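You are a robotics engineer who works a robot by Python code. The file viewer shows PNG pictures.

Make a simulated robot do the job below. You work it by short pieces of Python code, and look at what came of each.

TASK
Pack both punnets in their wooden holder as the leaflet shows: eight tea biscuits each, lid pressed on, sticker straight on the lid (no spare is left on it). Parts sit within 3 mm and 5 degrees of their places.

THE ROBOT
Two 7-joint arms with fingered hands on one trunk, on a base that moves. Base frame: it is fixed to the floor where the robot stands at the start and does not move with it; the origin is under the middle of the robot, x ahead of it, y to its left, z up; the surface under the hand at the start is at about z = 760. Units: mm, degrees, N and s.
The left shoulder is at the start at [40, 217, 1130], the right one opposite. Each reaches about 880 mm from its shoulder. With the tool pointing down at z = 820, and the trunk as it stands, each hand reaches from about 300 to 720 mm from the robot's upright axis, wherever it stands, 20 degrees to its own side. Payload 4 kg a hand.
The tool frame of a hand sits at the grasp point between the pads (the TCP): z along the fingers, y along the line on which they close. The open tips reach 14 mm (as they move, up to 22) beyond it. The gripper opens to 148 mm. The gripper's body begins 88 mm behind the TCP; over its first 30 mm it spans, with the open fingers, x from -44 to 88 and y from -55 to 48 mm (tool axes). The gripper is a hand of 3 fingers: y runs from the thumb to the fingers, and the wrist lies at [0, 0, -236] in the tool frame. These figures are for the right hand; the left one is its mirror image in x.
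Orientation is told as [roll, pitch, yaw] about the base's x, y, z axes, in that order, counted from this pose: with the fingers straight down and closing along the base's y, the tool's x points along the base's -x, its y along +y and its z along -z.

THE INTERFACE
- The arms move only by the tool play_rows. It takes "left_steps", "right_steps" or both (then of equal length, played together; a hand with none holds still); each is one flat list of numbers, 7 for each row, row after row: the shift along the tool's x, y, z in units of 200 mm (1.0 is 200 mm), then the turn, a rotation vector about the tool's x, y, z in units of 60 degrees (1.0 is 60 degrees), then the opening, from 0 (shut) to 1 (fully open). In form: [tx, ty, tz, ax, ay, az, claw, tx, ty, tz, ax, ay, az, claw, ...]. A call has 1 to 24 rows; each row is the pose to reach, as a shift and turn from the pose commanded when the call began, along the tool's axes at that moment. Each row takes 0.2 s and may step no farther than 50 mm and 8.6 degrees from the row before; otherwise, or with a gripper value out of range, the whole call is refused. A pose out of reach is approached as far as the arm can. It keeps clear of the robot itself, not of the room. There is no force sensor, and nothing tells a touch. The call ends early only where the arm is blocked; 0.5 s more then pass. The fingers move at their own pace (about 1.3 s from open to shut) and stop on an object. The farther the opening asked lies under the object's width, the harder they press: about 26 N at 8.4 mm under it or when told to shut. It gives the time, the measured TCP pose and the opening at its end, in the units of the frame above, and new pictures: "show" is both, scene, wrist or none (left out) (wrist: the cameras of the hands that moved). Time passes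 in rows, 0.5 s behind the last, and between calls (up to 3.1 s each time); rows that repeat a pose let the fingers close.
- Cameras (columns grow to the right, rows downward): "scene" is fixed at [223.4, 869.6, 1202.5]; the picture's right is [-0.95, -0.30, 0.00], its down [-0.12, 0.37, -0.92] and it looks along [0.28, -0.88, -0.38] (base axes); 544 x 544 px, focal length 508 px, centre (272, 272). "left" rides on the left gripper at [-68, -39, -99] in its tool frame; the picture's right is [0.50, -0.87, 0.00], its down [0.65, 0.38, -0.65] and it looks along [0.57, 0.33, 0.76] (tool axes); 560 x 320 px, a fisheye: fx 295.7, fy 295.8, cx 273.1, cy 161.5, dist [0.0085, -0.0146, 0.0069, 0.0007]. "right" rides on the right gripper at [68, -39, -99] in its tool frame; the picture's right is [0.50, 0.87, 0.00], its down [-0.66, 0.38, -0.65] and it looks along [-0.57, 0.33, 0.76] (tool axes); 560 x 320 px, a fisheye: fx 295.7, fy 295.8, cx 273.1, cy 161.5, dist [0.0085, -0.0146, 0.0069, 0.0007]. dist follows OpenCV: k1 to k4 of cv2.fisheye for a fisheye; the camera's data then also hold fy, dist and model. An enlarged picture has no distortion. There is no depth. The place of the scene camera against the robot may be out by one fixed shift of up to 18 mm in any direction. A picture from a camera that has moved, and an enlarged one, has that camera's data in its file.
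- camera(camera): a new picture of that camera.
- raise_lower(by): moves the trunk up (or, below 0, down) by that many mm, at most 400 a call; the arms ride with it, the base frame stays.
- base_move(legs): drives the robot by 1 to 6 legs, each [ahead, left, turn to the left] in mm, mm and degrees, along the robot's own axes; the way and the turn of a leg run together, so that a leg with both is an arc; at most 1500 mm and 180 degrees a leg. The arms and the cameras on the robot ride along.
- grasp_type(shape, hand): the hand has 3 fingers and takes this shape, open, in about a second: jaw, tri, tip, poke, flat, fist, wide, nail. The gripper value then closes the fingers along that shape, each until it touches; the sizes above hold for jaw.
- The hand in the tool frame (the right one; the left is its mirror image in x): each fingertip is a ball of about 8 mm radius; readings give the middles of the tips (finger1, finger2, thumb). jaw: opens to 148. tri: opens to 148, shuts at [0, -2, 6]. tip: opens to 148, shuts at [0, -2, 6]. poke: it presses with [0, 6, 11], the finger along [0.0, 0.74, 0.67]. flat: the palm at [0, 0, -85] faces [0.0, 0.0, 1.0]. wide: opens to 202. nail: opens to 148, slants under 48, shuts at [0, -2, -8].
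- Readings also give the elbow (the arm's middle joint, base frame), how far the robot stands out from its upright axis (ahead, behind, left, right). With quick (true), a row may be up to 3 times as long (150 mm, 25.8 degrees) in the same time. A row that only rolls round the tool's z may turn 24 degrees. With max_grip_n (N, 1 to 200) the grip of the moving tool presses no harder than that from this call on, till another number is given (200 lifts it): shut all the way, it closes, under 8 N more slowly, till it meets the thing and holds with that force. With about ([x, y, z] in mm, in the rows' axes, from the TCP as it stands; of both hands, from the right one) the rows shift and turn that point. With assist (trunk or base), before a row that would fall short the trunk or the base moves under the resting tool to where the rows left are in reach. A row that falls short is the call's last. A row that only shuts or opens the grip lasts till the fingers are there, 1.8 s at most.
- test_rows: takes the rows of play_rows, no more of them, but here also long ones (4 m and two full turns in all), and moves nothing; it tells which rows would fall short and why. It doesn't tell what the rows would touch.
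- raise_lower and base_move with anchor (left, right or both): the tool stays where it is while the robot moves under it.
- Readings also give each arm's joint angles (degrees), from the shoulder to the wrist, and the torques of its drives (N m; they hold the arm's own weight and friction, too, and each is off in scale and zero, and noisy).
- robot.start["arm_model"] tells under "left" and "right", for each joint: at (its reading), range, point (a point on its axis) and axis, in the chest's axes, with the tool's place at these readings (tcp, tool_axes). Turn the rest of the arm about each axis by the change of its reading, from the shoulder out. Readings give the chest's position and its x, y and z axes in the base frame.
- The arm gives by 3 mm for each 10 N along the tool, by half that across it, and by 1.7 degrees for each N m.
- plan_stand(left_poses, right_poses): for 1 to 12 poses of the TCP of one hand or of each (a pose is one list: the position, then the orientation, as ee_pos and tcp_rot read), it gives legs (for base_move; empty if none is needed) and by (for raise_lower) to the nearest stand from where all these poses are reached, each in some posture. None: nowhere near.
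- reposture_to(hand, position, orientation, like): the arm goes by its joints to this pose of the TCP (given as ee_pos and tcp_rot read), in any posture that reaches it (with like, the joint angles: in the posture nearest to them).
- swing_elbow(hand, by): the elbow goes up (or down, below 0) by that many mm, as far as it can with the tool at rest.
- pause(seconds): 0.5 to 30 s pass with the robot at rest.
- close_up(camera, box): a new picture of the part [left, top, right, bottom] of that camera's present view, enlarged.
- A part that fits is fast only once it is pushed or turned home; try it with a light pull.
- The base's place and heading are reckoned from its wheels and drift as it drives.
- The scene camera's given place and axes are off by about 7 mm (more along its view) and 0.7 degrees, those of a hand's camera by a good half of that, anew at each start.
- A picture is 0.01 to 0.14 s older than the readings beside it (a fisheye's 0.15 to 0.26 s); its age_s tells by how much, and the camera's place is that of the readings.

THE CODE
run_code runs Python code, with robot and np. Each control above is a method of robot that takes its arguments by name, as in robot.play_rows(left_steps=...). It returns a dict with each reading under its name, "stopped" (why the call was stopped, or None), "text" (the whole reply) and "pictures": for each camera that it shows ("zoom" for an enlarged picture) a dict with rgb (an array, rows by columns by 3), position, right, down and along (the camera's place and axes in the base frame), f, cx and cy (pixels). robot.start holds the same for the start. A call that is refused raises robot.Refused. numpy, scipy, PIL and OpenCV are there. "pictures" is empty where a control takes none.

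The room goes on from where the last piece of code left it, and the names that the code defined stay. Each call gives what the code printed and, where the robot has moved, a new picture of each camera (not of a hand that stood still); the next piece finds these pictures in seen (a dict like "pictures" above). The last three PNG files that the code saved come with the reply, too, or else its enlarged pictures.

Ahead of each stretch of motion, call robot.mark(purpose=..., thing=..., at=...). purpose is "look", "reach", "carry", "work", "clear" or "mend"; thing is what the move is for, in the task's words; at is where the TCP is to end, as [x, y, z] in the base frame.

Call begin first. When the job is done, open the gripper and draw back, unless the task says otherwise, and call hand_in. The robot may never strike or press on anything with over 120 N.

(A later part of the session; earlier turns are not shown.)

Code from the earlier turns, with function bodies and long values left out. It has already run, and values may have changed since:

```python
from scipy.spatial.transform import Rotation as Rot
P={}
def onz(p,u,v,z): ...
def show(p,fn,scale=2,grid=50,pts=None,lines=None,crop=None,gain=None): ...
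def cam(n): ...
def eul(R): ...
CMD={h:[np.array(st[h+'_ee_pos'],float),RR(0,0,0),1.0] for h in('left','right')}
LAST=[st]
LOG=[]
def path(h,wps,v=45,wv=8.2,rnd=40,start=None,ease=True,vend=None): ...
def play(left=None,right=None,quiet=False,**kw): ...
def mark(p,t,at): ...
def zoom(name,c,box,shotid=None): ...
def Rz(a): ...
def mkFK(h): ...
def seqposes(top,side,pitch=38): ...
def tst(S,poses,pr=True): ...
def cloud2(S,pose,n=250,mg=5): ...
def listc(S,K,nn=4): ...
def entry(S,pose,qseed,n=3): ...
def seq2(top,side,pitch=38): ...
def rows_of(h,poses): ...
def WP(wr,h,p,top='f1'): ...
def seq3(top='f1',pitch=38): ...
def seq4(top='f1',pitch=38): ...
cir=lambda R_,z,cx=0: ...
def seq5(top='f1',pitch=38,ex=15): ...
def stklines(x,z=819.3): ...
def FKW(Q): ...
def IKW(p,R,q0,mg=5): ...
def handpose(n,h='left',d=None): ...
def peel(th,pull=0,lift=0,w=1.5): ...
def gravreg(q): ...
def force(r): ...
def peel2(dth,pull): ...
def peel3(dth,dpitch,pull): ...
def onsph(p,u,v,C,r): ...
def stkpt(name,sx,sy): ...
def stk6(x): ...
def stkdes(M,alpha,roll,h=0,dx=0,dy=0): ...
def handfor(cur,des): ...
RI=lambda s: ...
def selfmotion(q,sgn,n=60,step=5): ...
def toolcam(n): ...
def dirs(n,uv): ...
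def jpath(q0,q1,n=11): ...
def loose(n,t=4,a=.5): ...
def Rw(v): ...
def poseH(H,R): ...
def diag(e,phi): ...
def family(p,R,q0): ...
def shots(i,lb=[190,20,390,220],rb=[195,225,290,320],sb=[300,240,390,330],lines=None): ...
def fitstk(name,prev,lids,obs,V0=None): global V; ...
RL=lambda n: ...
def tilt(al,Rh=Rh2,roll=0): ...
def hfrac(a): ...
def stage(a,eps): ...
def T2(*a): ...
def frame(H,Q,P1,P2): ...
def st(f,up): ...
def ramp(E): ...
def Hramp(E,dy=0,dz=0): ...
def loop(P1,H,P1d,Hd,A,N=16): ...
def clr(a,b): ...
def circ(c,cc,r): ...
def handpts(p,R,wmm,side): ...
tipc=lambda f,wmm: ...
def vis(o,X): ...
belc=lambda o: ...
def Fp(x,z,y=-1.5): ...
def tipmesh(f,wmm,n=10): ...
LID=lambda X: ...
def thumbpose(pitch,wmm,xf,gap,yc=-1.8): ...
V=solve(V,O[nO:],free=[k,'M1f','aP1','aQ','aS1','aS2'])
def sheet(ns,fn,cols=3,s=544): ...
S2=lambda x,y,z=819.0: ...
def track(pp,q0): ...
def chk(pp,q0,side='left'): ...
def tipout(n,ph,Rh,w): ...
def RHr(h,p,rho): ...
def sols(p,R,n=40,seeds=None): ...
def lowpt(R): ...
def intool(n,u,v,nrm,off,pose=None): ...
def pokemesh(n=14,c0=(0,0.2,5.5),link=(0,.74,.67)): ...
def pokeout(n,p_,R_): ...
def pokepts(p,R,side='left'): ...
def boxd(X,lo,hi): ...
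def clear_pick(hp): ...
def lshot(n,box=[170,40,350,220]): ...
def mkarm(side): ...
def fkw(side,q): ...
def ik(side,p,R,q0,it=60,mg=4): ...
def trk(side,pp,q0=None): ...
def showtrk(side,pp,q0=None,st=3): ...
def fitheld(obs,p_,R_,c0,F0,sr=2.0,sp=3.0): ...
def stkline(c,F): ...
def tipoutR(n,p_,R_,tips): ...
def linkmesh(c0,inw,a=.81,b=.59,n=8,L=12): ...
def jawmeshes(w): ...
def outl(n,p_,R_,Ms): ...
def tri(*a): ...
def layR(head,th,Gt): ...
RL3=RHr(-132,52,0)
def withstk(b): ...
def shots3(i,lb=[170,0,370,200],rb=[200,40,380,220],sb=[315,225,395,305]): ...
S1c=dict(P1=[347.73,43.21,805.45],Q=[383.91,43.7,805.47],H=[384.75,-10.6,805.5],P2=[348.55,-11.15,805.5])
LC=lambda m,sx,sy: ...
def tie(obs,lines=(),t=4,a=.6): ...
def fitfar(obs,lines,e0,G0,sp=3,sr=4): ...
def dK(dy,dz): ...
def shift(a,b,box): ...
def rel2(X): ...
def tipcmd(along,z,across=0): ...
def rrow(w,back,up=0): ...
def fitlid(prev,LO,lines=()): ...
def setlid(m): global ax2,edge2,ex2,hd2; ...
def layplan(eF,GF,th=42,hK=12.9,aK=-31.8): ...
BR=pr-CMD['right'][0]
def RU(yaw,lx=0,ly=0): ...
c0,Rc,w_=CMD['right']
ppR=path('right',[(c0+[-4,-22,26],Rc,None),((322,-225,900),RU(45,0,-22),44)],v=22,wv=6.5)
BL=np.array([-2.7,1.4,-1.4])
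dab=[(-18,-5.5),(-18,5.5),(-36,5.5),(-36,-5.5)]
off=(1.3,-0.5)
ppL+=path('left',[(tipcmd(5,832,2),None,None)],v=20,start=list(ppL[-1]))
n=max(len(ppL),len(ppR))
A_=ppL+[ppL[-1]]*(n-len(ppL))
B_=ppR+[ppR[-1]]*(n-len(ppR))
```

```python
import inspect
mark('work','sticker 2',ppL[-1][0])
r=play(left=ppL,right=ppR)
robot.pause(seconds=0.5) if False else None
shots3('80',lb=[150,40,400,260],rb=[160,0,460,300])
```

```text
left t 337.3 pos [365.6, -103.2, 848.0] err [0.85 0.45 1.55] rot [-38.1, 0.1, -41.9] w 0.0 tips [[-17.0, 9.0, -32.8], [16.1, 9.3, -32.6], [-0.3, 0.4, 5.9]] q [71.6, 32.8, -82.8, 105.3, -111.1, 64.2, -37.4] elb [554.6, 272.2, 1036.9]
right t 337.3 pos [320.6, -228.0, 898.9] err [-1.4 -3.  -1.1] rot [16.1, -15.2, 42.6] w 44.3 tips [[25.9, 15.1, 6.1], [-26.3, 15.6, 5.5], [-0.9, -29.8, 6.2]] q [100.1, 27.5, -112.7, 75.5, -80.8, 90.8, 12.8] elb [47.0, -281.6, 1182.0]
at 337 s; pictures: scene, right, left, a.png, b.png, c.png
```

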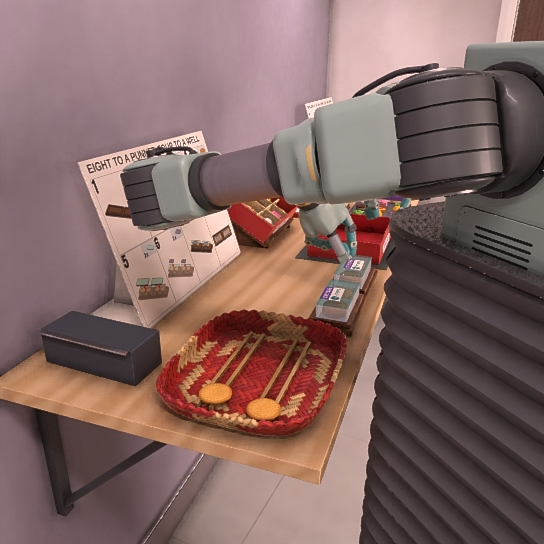

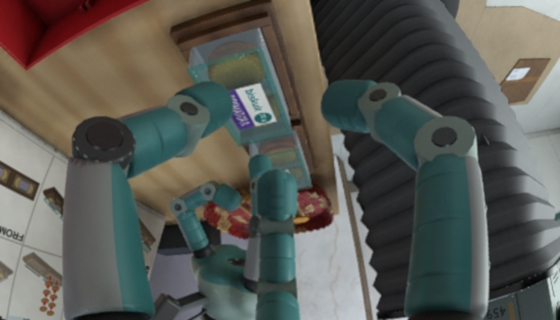

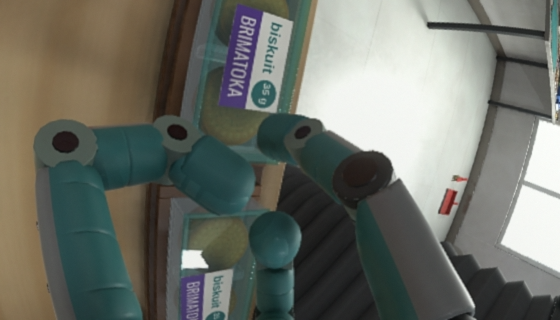

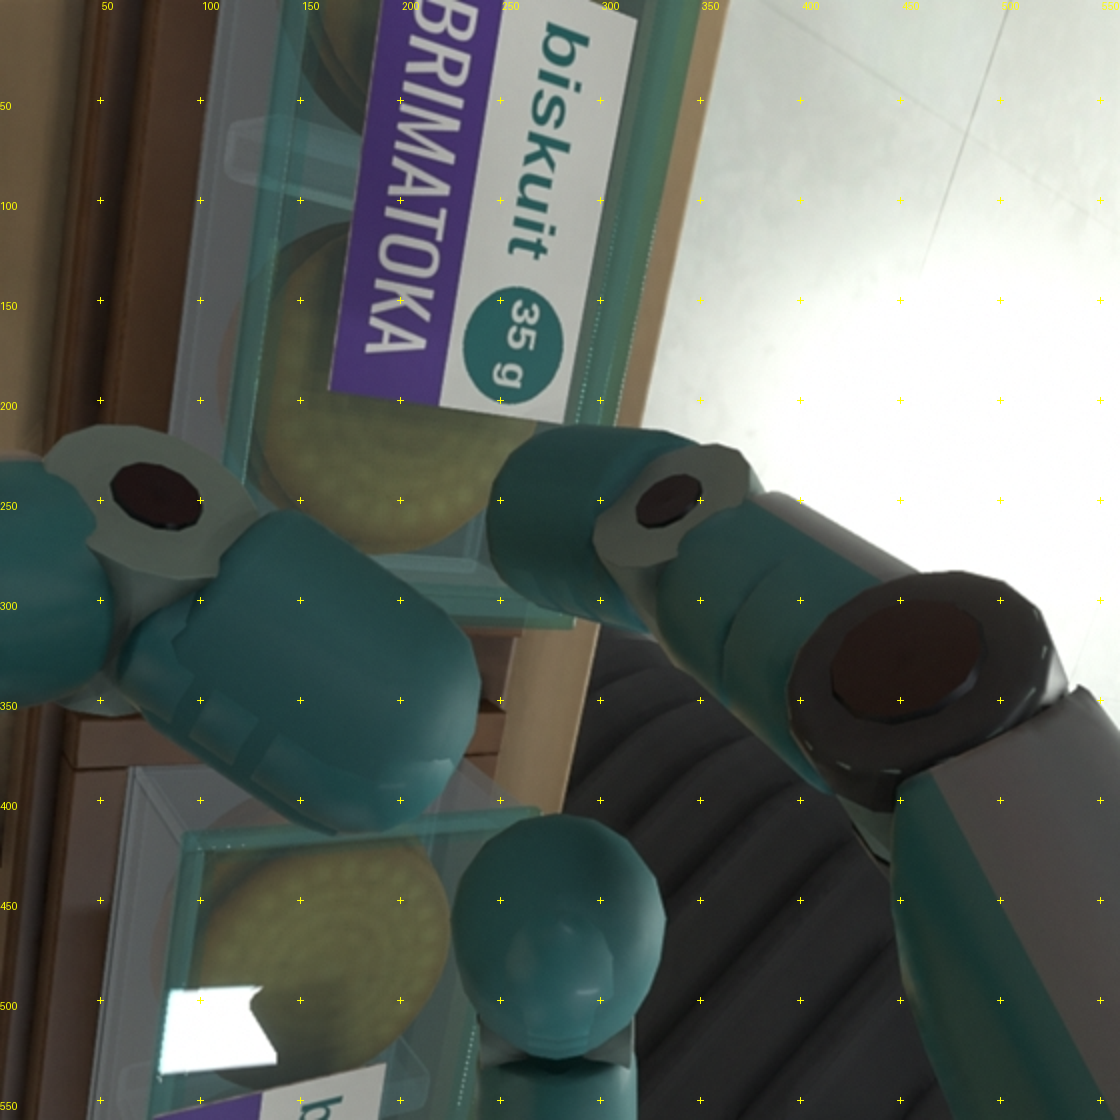

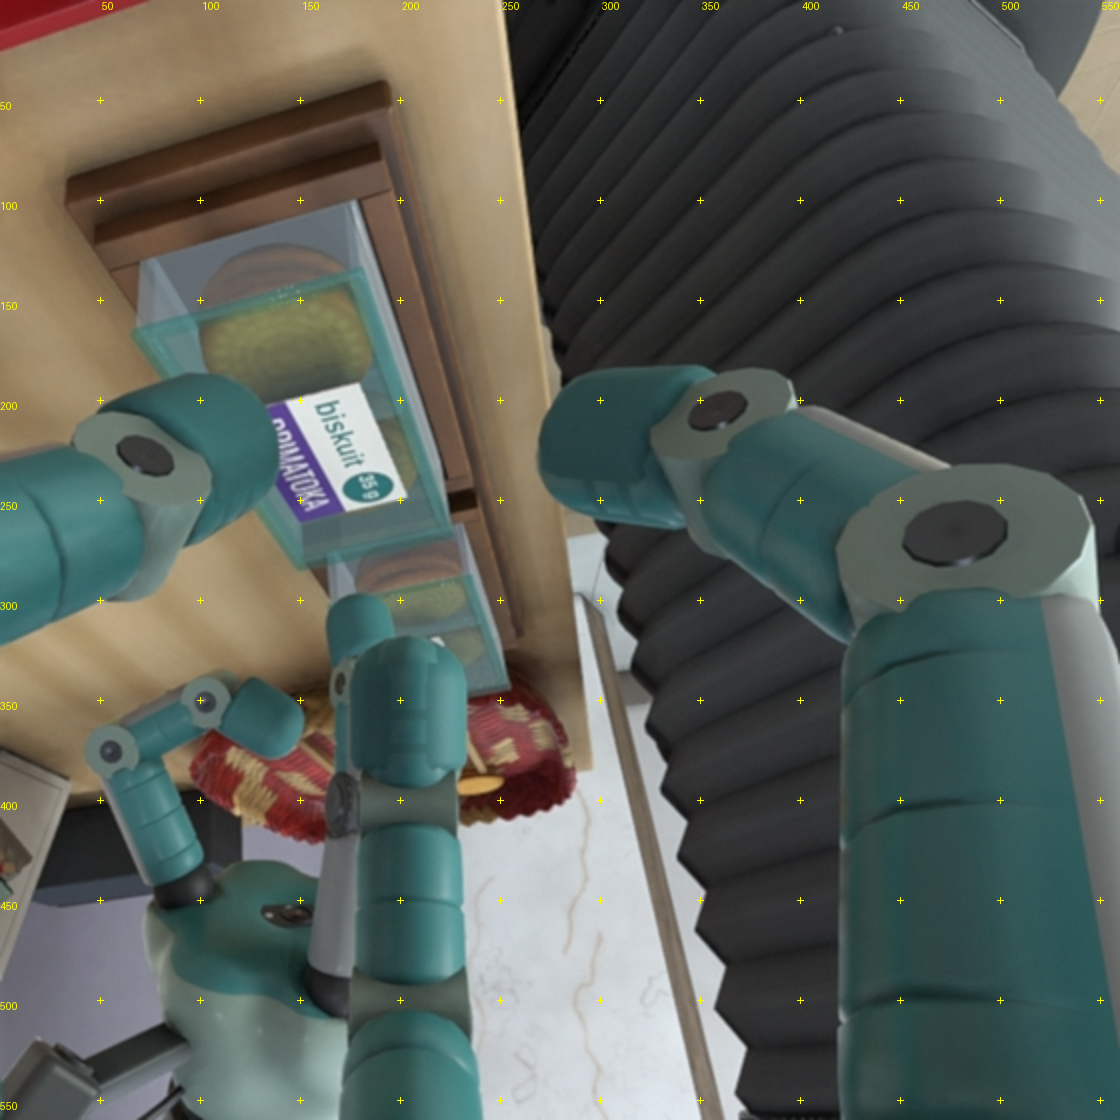

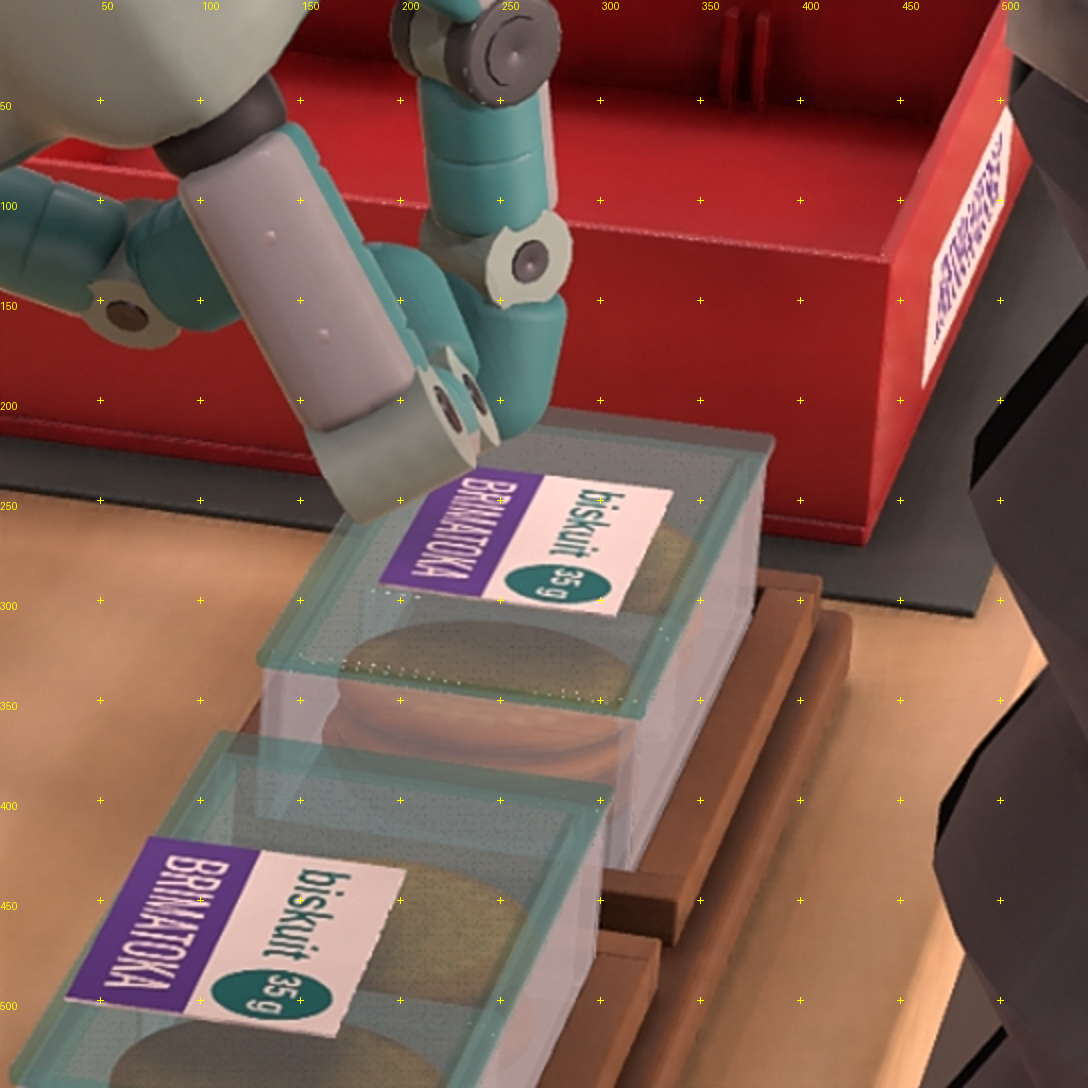

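```python
def oz(n,u,v,z): return np.ravel(onz(cam(n),u/2,v/2,z))
for n,L,S in [('s80',[(258,661),(645,715),(775,436)],[(379,582),(615,616),(672,491)]),('r80',[(134,331),(365,268),(452,535),(298,568)],[(359,383),(406,496),(301,522)])]:
    print(n,[np.round(oz(n,*a,804.8),1) for a in L]); print('  ',[np.round(oz(n,*a,805.3),1) for a in S])
```

```text
s80 [array([383.6, -79.7, 804.8]), array([326.4, -78.4, 804.8]), array([ 324.5, -199.2,  804.8])]
   [array([ 372.4, -115.1,  805.3]), array([ 336.4, -113.5,  805.3]), array([ 336.2, -168.1,  805.3])]
r80 [array([ 382.9, -203. ,  804.8]), array([ 325.9, -202. ,  804.8]), array([329.2, -85.3, 804.8]), array([385.3, -86.3, 804.8])]
   [array([ 337.7, -167.9,  805.3]), array([ 338.4, -114.3,  805.3]), array([ 374.1, -113.6,  805.3])]
at 337 s; pictures: none, as the robot has not moved
```

```python
zoom('l81','left',[180,0,340,160]); zoom('r81','right',[185,60,305,180]); zoom('s81','scene',[330,250,378,298])
for n,fn in zip('lrs',['a.png','b.png','c.png']):
    c=cam(n+'81'); M=V['M2d']
    show(c,fn,scale=2,grid=50,pts=[LC('M2d',a,b) for a in(-1,1) for b in(-1,1)])
print(V['M2d'],V['M1f'])
```

```text
[ 354.35 -140.57  804.75   -0.     -0.     -1.23] [356.18   7.06 804.49  -0.43   0.02  -1.19]
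at 337 s; pictures: a.png, b.png, c.png
```

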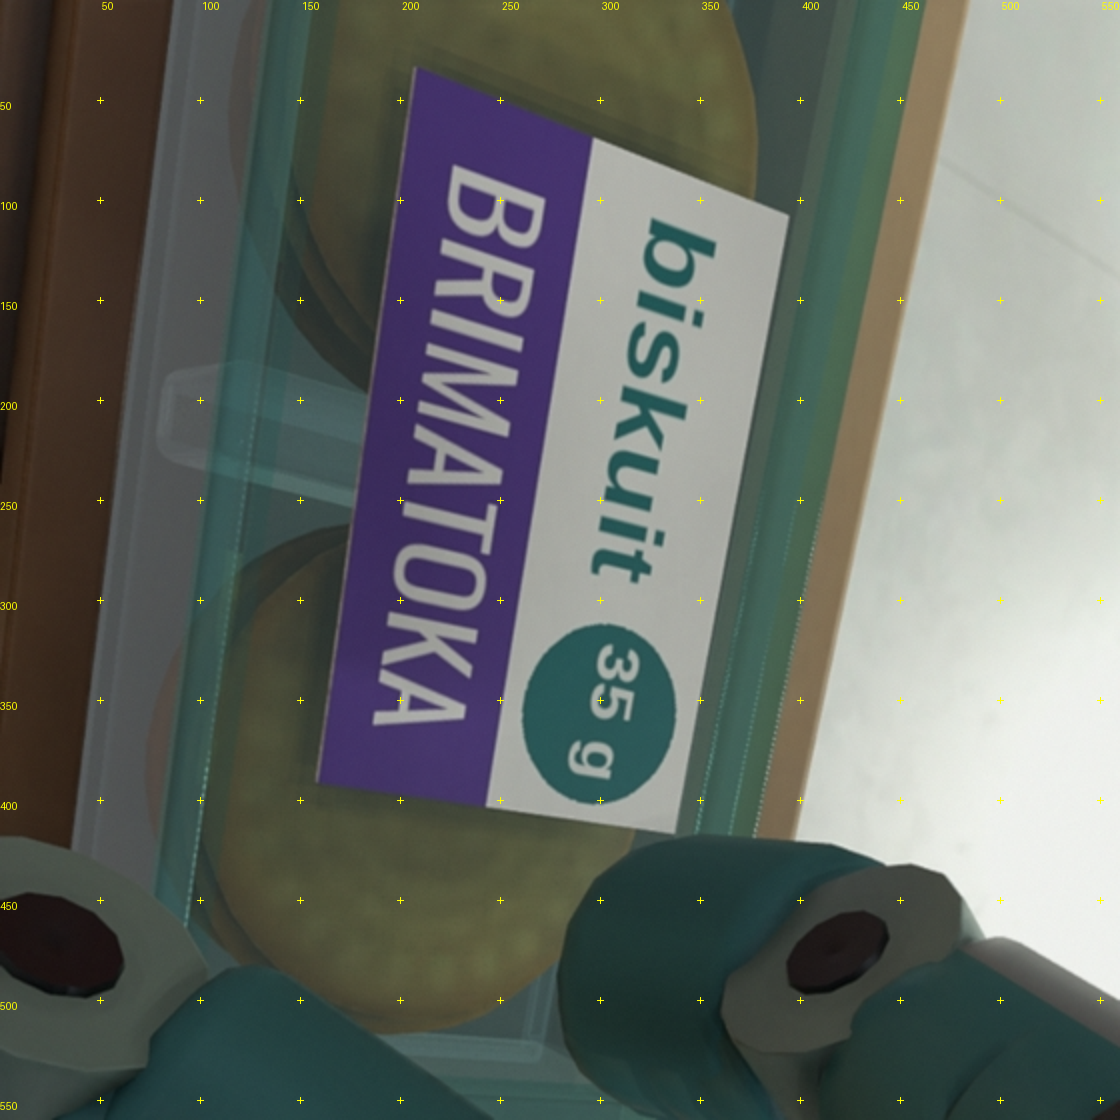

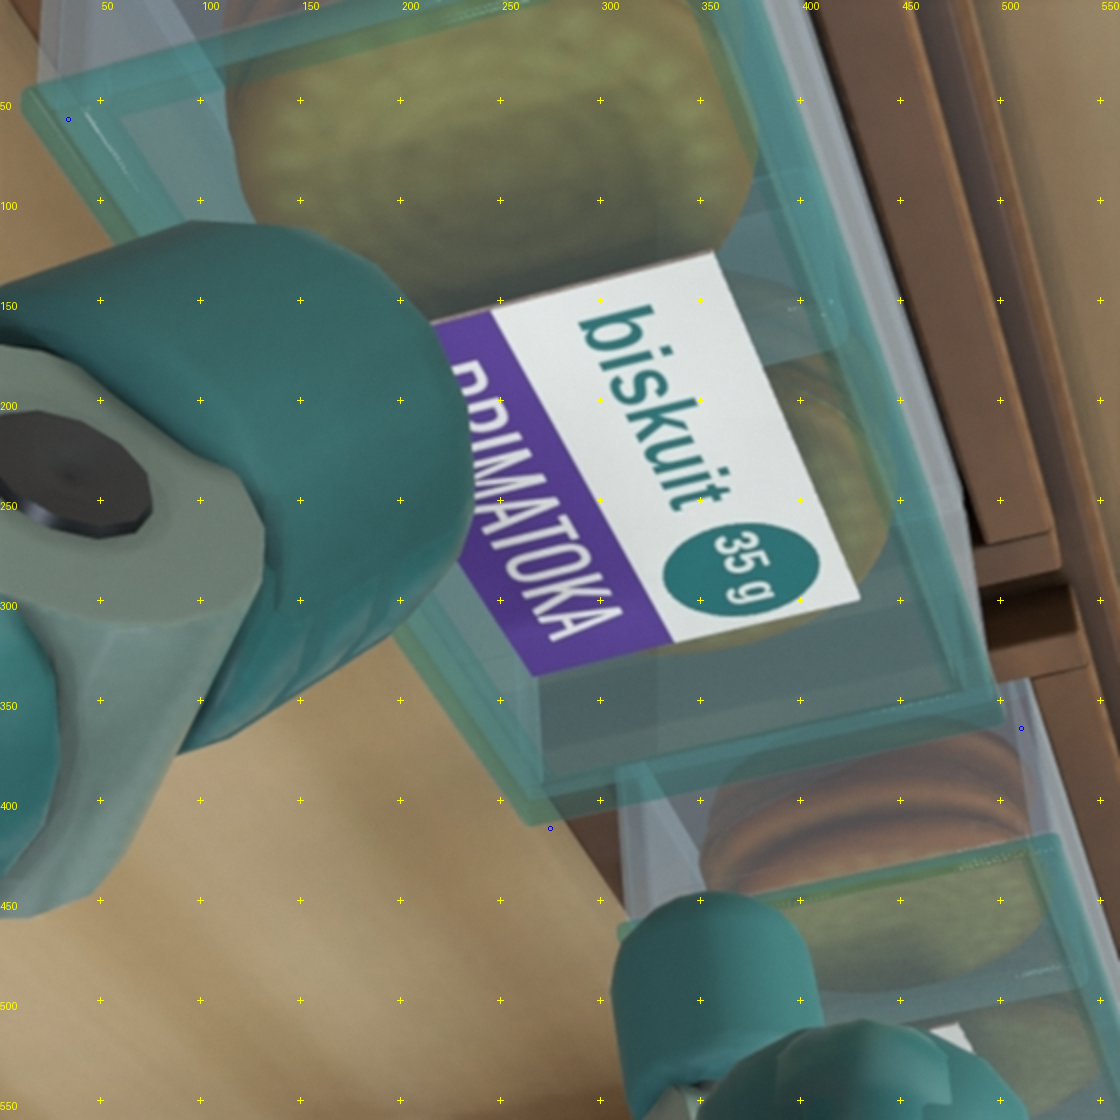

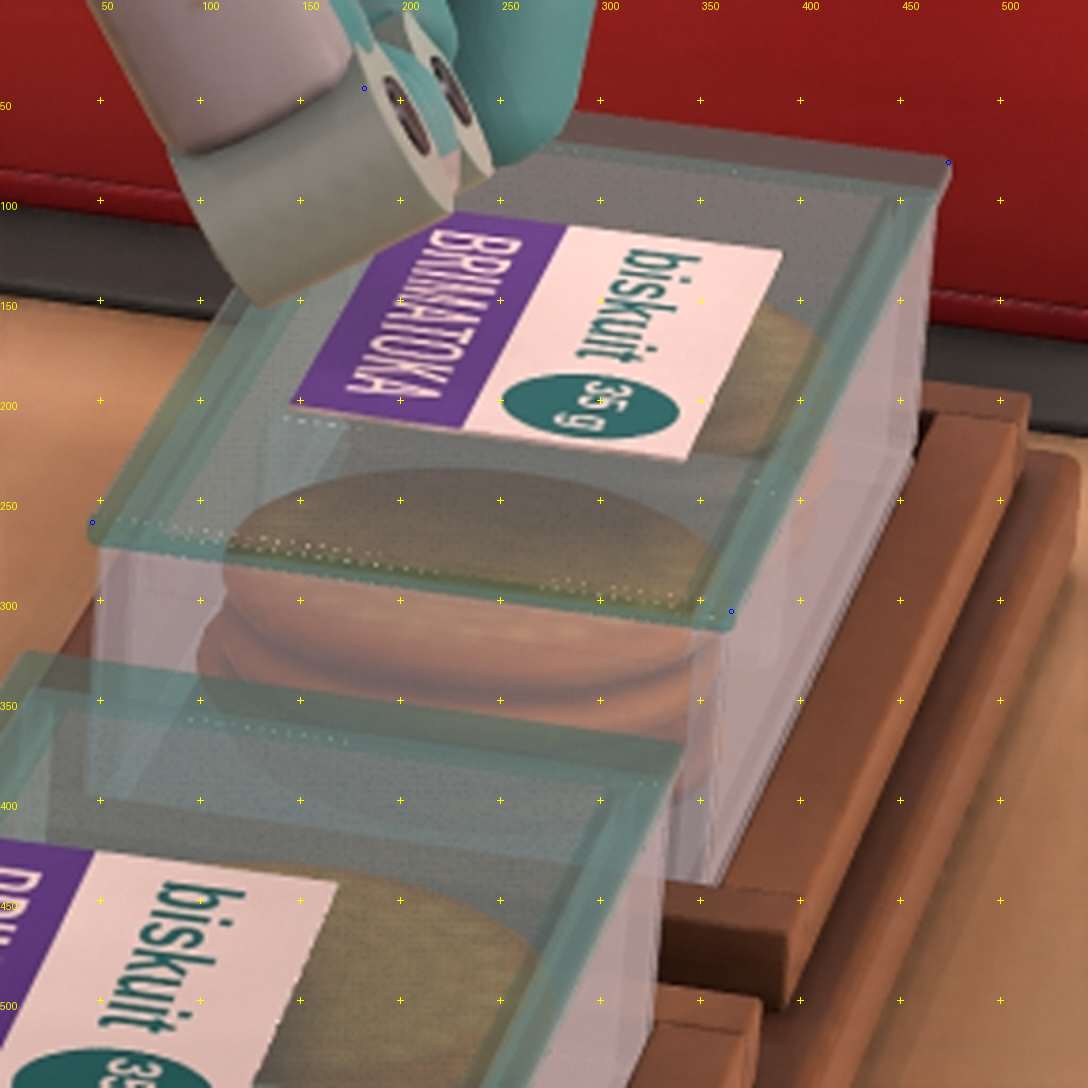

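```python
def off(n,L,S,zl=804.75,zs=805.4):
    # L: {(sx,sy):px}, S same ; affine fit
    A=[];B=[]
    for (sx,sy),a in L.items(): A.append(np.r_[oz(n,*a,zl)[:2],1]); B.append([sx*28.4,sy*58.5])
    A=np.array(A); M=np.linalg.lstsq(A,np.array(B),rcond=None)[0]
    print(n,'lid',A[:,:2].round(1).tolist())
    for (sx,sy),a in S.items():
        q=np.r_[oz(n,*a,zs)[:2],1]@M; print('  ',(sx,sy),(q-[sx*18,sy*27]).round(2))
off('s81',{(1,1):(91,522),(-1,1):(735,612),(-1,-1):(951,157)},{(1,1):(289,403),(-1,1):(686,458),(-1,-1):(783,251)})
off('r81',{(1,-1):(22,108),(1,1):(528,826),(-1,1):(1005,722)},{(1,1):(533,677),(-1,1):(861,599),(-1,-1):(714,253)})
print([oz('l81',*a,805.4).round(1) for a in[(416,67),(790,215),(675,833),(317,782)]])
```

```text
s81 lid [[384.2, -82.7], [326.9, -81.4], [324.7, -200.1]]
   (1, 1) [-0.43 -0.39]
   (-1, 1) [-0.39 -0.14]
   (-1, -1) [0.2  0.36]
r81 lid [[384.2, -202.0], [386.3, -84.2], [328.7, -83.6]]
   (1, 1) [-0.58  1.96]
   (-1, 1) [-0.53  1.42]
   (-1, -1) [-0.02  1.63]
[array([ 375.1, -168.9,  805.4]), array([ 338.8, -168.8,  805.4]), array([ 339.3, -114.5,  805.4]), array([ 375.4, -114.6,  805.4])]
at 337 s; pictures: none, as the robot has not moved
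```

```python
zoom('s82','scene',[30,290,180,410]); show(cam('s82'),'a.png',scale=1.6,grid=0)
zoom('s83','scene',[305,270,367,332]); show(cam('s83'),'b.png',scale=2,grid=50,pts=list(S1c) if not isinstance(S1c,dict) else list(S1c.values()))
zoom('l83','left',[150,190,290,320]); show(cam('l83'),'c.png',scale=2,grid=50)
print(S1c)
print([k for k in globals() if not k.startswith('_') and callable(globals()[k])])
```

```text
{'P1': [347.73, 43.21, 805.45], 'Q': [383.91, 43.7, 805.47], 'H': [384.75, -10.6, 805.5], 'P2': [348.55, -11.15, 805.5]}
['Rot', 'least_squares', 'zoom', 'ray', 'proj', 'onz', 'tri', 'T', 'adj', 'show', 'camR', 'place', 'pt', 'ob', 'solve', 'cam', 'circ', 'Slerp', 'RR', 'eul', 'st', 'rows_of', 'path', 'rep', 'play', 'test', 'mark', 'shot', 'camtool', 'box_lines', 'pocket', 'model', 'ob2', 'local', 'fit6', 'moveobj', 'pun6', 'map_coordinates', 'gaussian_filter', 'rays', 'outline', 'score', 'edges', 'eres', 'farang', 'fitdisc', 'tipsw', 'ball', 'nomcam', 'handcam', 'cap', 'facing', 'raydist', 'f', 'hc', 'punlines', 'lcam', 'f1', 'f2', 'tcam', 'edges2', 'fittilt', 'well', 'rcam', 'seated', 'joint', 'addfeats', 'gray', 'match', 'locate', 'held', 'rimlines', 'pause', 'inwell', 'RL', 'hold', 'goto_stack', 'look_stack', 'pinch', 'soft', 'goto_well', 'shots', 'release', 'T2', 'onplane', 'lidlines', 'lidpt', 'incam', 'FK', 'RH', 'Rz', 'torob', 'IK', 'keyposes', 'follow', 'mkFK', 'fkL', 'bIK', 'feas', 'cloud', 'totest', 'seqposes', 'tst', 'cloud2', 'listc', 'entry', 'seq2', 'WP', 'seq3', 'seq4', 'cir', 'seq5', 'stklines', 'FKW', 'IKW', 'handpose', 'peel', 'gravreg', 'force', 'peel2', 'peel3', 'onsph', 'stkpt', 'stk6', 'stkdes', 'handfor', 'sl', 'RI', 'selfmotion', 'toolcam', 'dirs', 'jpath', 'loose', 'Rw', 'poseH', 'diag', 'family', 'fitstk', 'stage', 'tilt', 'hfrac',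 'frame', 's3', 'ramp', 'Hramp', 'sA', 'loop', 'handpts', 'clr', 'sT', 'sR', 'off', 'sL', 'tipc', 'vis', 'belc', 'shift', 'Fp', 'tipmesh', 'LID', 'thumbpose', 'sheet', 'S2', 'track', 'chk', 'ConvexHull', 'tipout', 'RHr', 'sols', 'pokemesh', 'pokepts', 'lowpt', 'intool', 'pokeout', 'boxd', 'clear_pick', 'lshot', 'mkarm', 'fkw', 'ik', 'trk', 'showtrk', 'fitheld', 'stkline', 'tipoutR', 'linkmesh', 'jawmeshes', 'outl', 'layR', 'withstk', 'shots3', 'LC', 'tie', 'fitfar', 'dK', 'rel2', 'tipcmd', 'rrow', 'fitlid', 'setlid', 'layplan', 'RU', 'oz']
at 337 s; pictures: a.png, b.png, c.png
```

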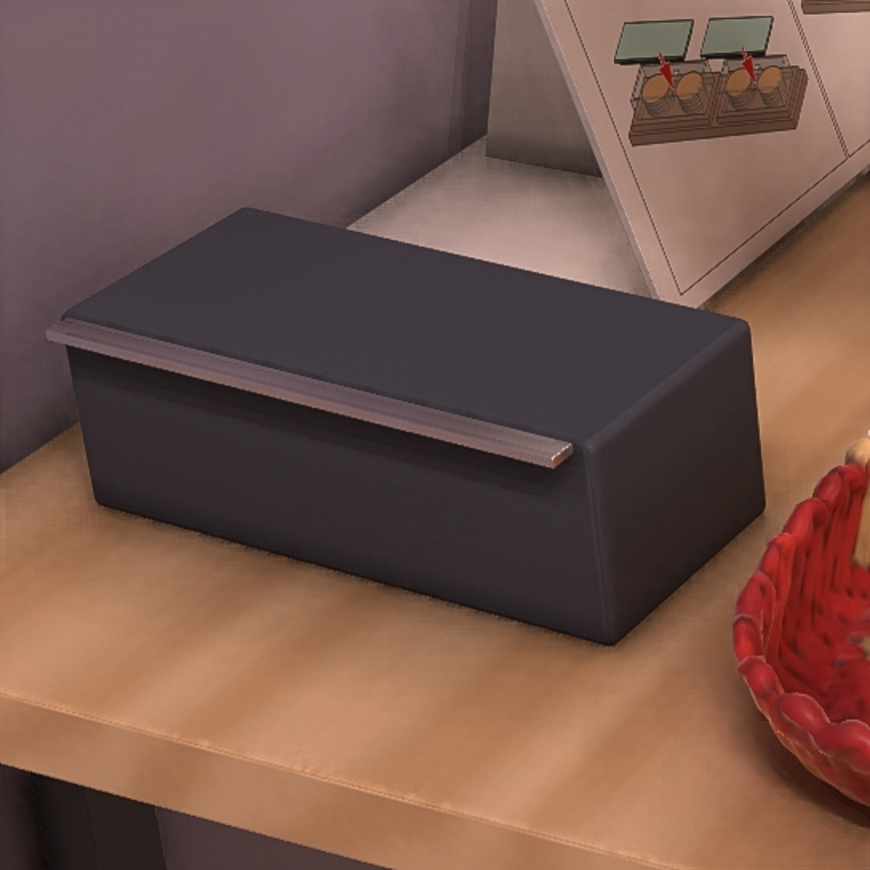

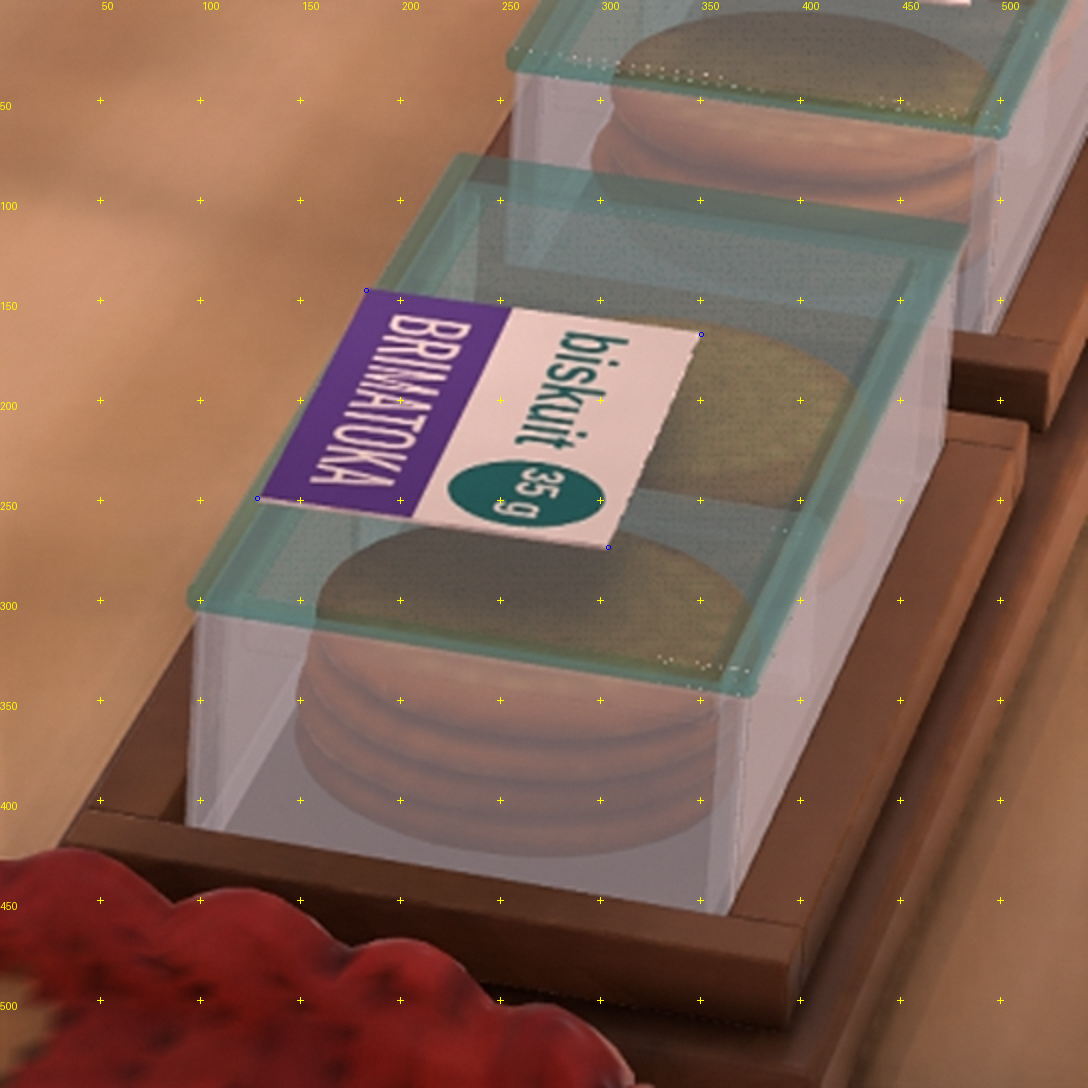

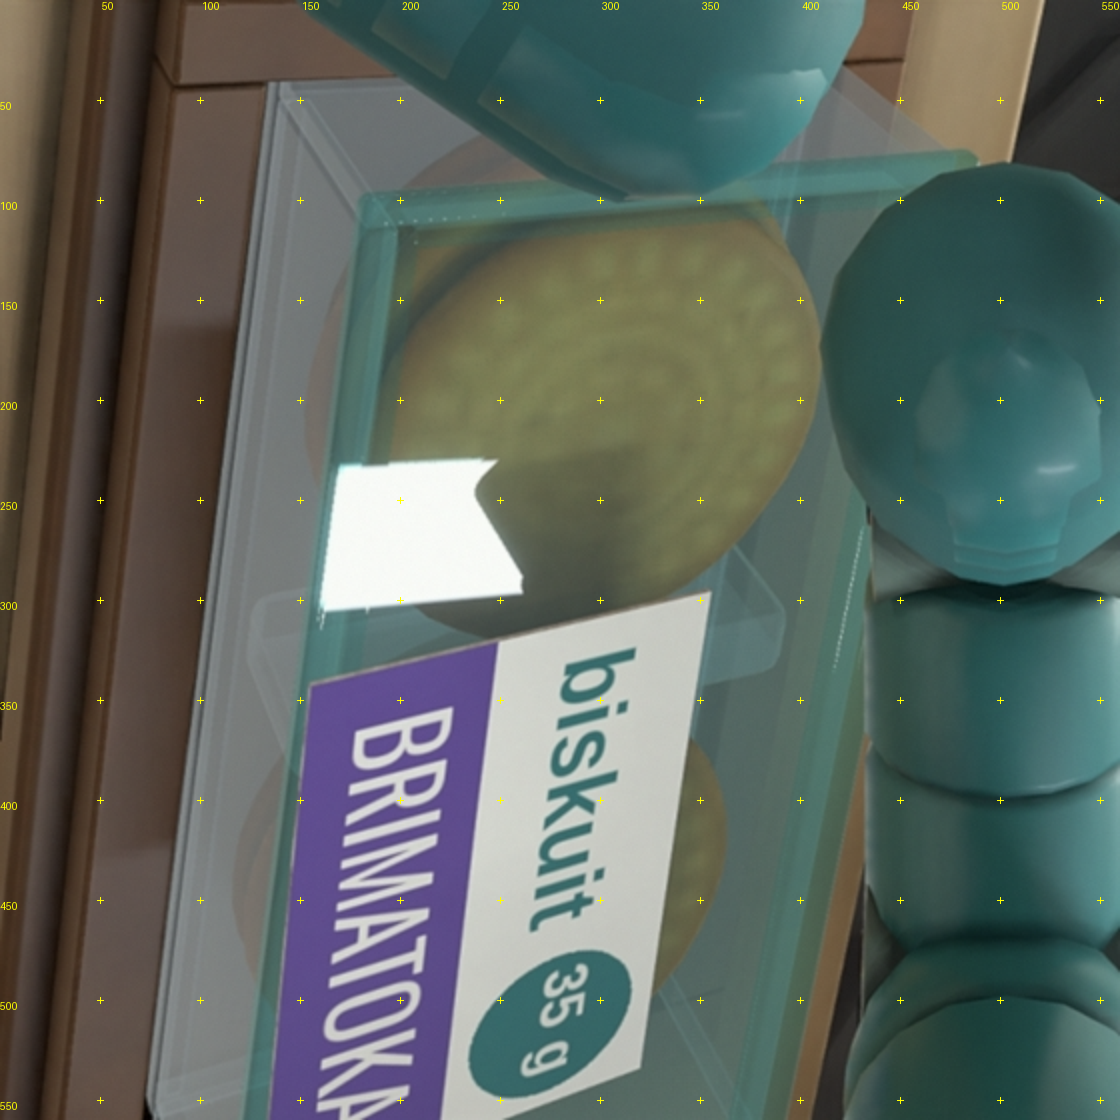

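```python
setlid('M1f')
def supp(M,R,n,k=4):
    X=M@R.T; s=X@np.array(n,float); i=np.argsort(-s)[:k]; c=X[i].mean(0); n=np.array(n,float); return c+n*(s.max()-c@n)
def thumbc(w,R):
    """centre of a 10 mm ball that best matches the thumb between its -x side and its underside (offset from TCP)"""
    M=jawmeshes(w)[2]@R.T; A=[];b=[]
    for a in np.radians(np.arange(-10,91,10)):
        n=np.array([-np.cos(a),0,-np.sin(a)]); A.append([n[0],n[2],1]); b.append((M@n).max())
    s=np.linalg.lstsq(np.array(A),np.array(b),rcond=None); return s[0], np.abs(np.array(A)@s[0]-b).max()
for lx,w in [(18,40),(16,44),(22,30),(5,2),(0,2),(10,20)]:
    R=RU(90,lx,0); Ms=jawmeshes(w)
    print(lx,w,'thumb -x',supp(Ms[2],R,[-1,0,0]).round(1),'low',supp(Ms[2],R,[0,0,-1]).round(1),'fing +x',supp(Ms[0],R,[1,0,0]).round(1),'low',supp(Ms[0],R,[0,0,-1]).round(1),thumbc(w,R))
qR=LAST[0]['right_joint angles']
for lx,ly,p in[(18,0,[366,-8,819]),(5,0,[373,-2,821]),(5,13,[373,8,842]),(5,30,[373,8,842]),(25,0,[375,-8,821])]:
    pp=path('right',[(np.array([350,-120,880.]),RU(70,8,-10),.3),(np.array(p,float),RU(90,lx,ly),.3)],v=30,wv=6)
    print(lx,ly); showtrk('right',pp,st=100)
```

```text
88.81489200760778 [356.74  34.05 804.49]
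18 40 thumb -x [ 17.1  -0.  -14.1] low [ 27.5  -0.  -25.7] fing +x [-6.3 25.6 -2.4] low [-16.6  26.9 -12.1] (array([ 29.59, -13.57,  12.33]), np.float64(0.27581346347477886))
16 44 thumb -x [ 19.5  -0.  -14.1] low [ 30.3  -0.  -25.3] fing +x [-7.2 27.3 -2.3] low [-17.2  28.6 -12.5] (array([ 32.09, -13.01,  12.45]), np.float64(0.31181332230760894))
22 30 thumb -x [ 11.5  -0.  -14.3] low [ 21.8  -0.  -25.7] fing +x [-4.2 21.4 -1.8] low [-15.1  22.5 -11.9] (array([ 23.81, -13.75,  12.22]), np.float64(0.40098652117380507))
5 2 thumb -x [ 0.7 -0.  -6.6] low [ 11.9  -0.  -17.4] fing +x [ 4.   9.8 -6.6] low [ -6.7  10.2 -16.7] (array([13.02, -5.12, 12.22]), np.float64(0.3770767500822645))
0 2 thumb -x [ 1.3 -0.  -5.6] low [ 12.5  -0.  -16.3] fing +x [ 4.6  9.6 -7.2] low [ -5.9  10.3 -17.3] (array([13.25, -4.22, 11.95]), np.float64(0.3611641744335117))
10 20 thumb -x [ 9. -0. -9.] low [ 20.1  -0.  -19.9] fing +x [-1.  17.6 -6.1] low [-11.8  17.5 -15.4] (array([21.52, -7.59, 12.44]), np.float64(0.30519392503883735))
18 0
0 [ 325 -214  898] [ 100   26 -112   76  -81   91   12] e0.0 elb [  59 -277 1185] wr [ 329 -298 1118]
10 [366  -8 819] [  98   -8 -119   79  -91   92    6] e0.0 elb [ 224 -136 1167] wr [ 439   -8 1043]
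5 0
0 [ 325 -214  898] [ 100   26 -112   76  -81   91   12] e0.0 elb [  59 -277 1185] wr [ 329 -298 1118]
10 [373  -2 821] [  99   -2 -116   93 -100   78   23] e0.0 elb [ 203 -165 1178] wr [ 394   -2 1056]
5 13
0 [ 325 -213  898] [ 100   26 -113   76  -81   91   12] e0.0 elb [  59 -276 1185] wr [ 330 -297 1118]
10 [373   8 842] [ 106  -11 -118   95 -103   84   31] e0.0 elb [ 228 -114 1214] wr [ 393   61 1071]
5 30
0 [ 325 -214  898] [ 100   26 -112   76  -81   91   12] e0.0 elb [  59 -277 1185] wr [ 329 -298 1118]
13 [373   8 842] [ 101  -19 -117   93 -123  106   30] e0.0 elb [ 253  -73 1186] wr [ 391  126 1045]
25 0
0 [ 325 -214  898] [ 100   26 -112   76  -81   91   12] e0.0 elb [  59 -277 1185] wr [ 329 -298 1118]
10 [375  -8 821] [  96  -14 -122   66  -88  101   -6] e0.0 elb [ 242 -105 1156] wr [ 475   -8 1035]
at 337 s; pictures: none, as the robot has not moved
```

```python
RP={'A':([377,-8,817.5],RU(90,18,0),40),'B':([347,-2,830],RU(90,18,0),40),'C':([370,-2,822],RU(90,5,0),7),'D1':([370,6,832],RU(90,5,13),7),'D2':([370,14,838],RU(90,5,13),7),'D3':([370,14,842],RU(90,5,13),7)}
HP={k:handpts(np.array(v[0],float),v[1],v[2],'right') for k,v in RP.items()}
def envclr(L):
    c=1e9
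    for x,y,z,r in L[1:]:
        g=760
        if 322<x+r and x-r<390 and -205<y+r and y-r<72: g=805
        if y+r>105 and x-r<560: g=812
        c=min(c,z-r-g)
    return c
res=[]
for h in range(-150,-69,10):
  for p in (35,40,45,50,55):
    for rho in range(-60,61,10):
        R=RHr(h,p,rho); lo=lowpt(R)
        La=pokepts(np.array([379,32,805.3])-lo,R); Lb=pokepts(np.array([375,53,804.5])-lo,R)
        ca=[clr(La,HP[k]) for k in('A','B','C','D1')]; cb=[clr(Lb,HP[k]) for k in('C','D2','D3')]
        e=min(envclr(La[4:]),envclr(Lb[4:]))
        res.append((min(ca+cb),h,p,rho,np.round(ca),np.round(cb),round(e)))
res=[r for r in res if r[-1]>=3]
res.sort(key=lambda r:-r[0])
for r in res[:25]: print(round(r[0],1),*r[1:])
```

```text
2.9 -140 40 -20 [ 3. 16.  7.  4.] [17.  8.  9.] 3
2.6 -130 40 -20 [ 3. 16.  7.  4.] [17.  9. 10.] 3
0.7 -140 40 -30 [ 3. 15.  7.  1.] [17.  9. 10.] 8
-1.1 -150 40 -20 [ 1. 14.  7. -1.] [16.  8.  9.] 3
-2.6 -140 45 -30 [-0. 11.  7. -3.] [16.  5.  8.] 10
-2.9 -150 35 -30 [ 3. 12.  8. -3.] [17. 10. 11.] 6
-4.2 -130 45 -20 [ 3. 13.  7. -4.] [16.  5.  8.] 5
-4.3 -140 45 -20 [ 1. 10.  7. -4.] [15.  3.  6.] 5
-4.5 -150 40 -30 [-1. 12.  7. -5.] [16.  8.  9.] 8
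-4.9 -150 45 -20 [-4.  7.  7. -5.] [15.  2.  4.] 5
-6.8 -150 35 -40 [ 3.  9.  8. -7.] [18.  8.  8.] 12
-7.9 -150 40 -40 [-1.  8.  7. -8.] [16.  6.  7.] 14
-8.0 -150 45 -30 [-6.  8.  7. -8.] [15.  4.  6.] 10
-10.9 -150 45 -40 [ -7.   7.   7. -11.] [15.  2.  3.] 16
-11.4 -150 40 -50 [  1.   4.   5. -11.] [17.  3.  4.] 5
-11.8 -150 45 -50 [ -6.   5.   5. -12.] [16.  1.  2.] 13
-12.0 -130 50 -30 [ -1.   7.   6. -12.] [15. -1.  1.] 6
-12.1 -140 50 -30 [ -6.   4.   4. -12.] [14. -3. -1.] 12
-12.5 -130 50 -20 [  0.   6.   5. -13.] [14. -3. -1.] 8
-12.6 -140 50 -20 [ -4.   4.   3. -13.] [14. -5. -2.] 8
-12.6 -150 50 -20 [-10.  -0.   0. -13.] [13. -7. -4.] 8
-12.7 -150 50 -30 [-13.   0.   1. -12.] [13. -5. -3.] 12
-13.2 -140 50 -40 [ -7.   6.   5. -13.] [15. -4. -2.] 3
-14.0 -120 50 -10 [ -3.   8.   6. -14.] [13. -2.  0.] 3
-14.1 -130 50 -10 [ -4.   7.   6. -14.] [13. -4. -1.] 3
at 337 s; pictures: none, as the robot has not moved
```

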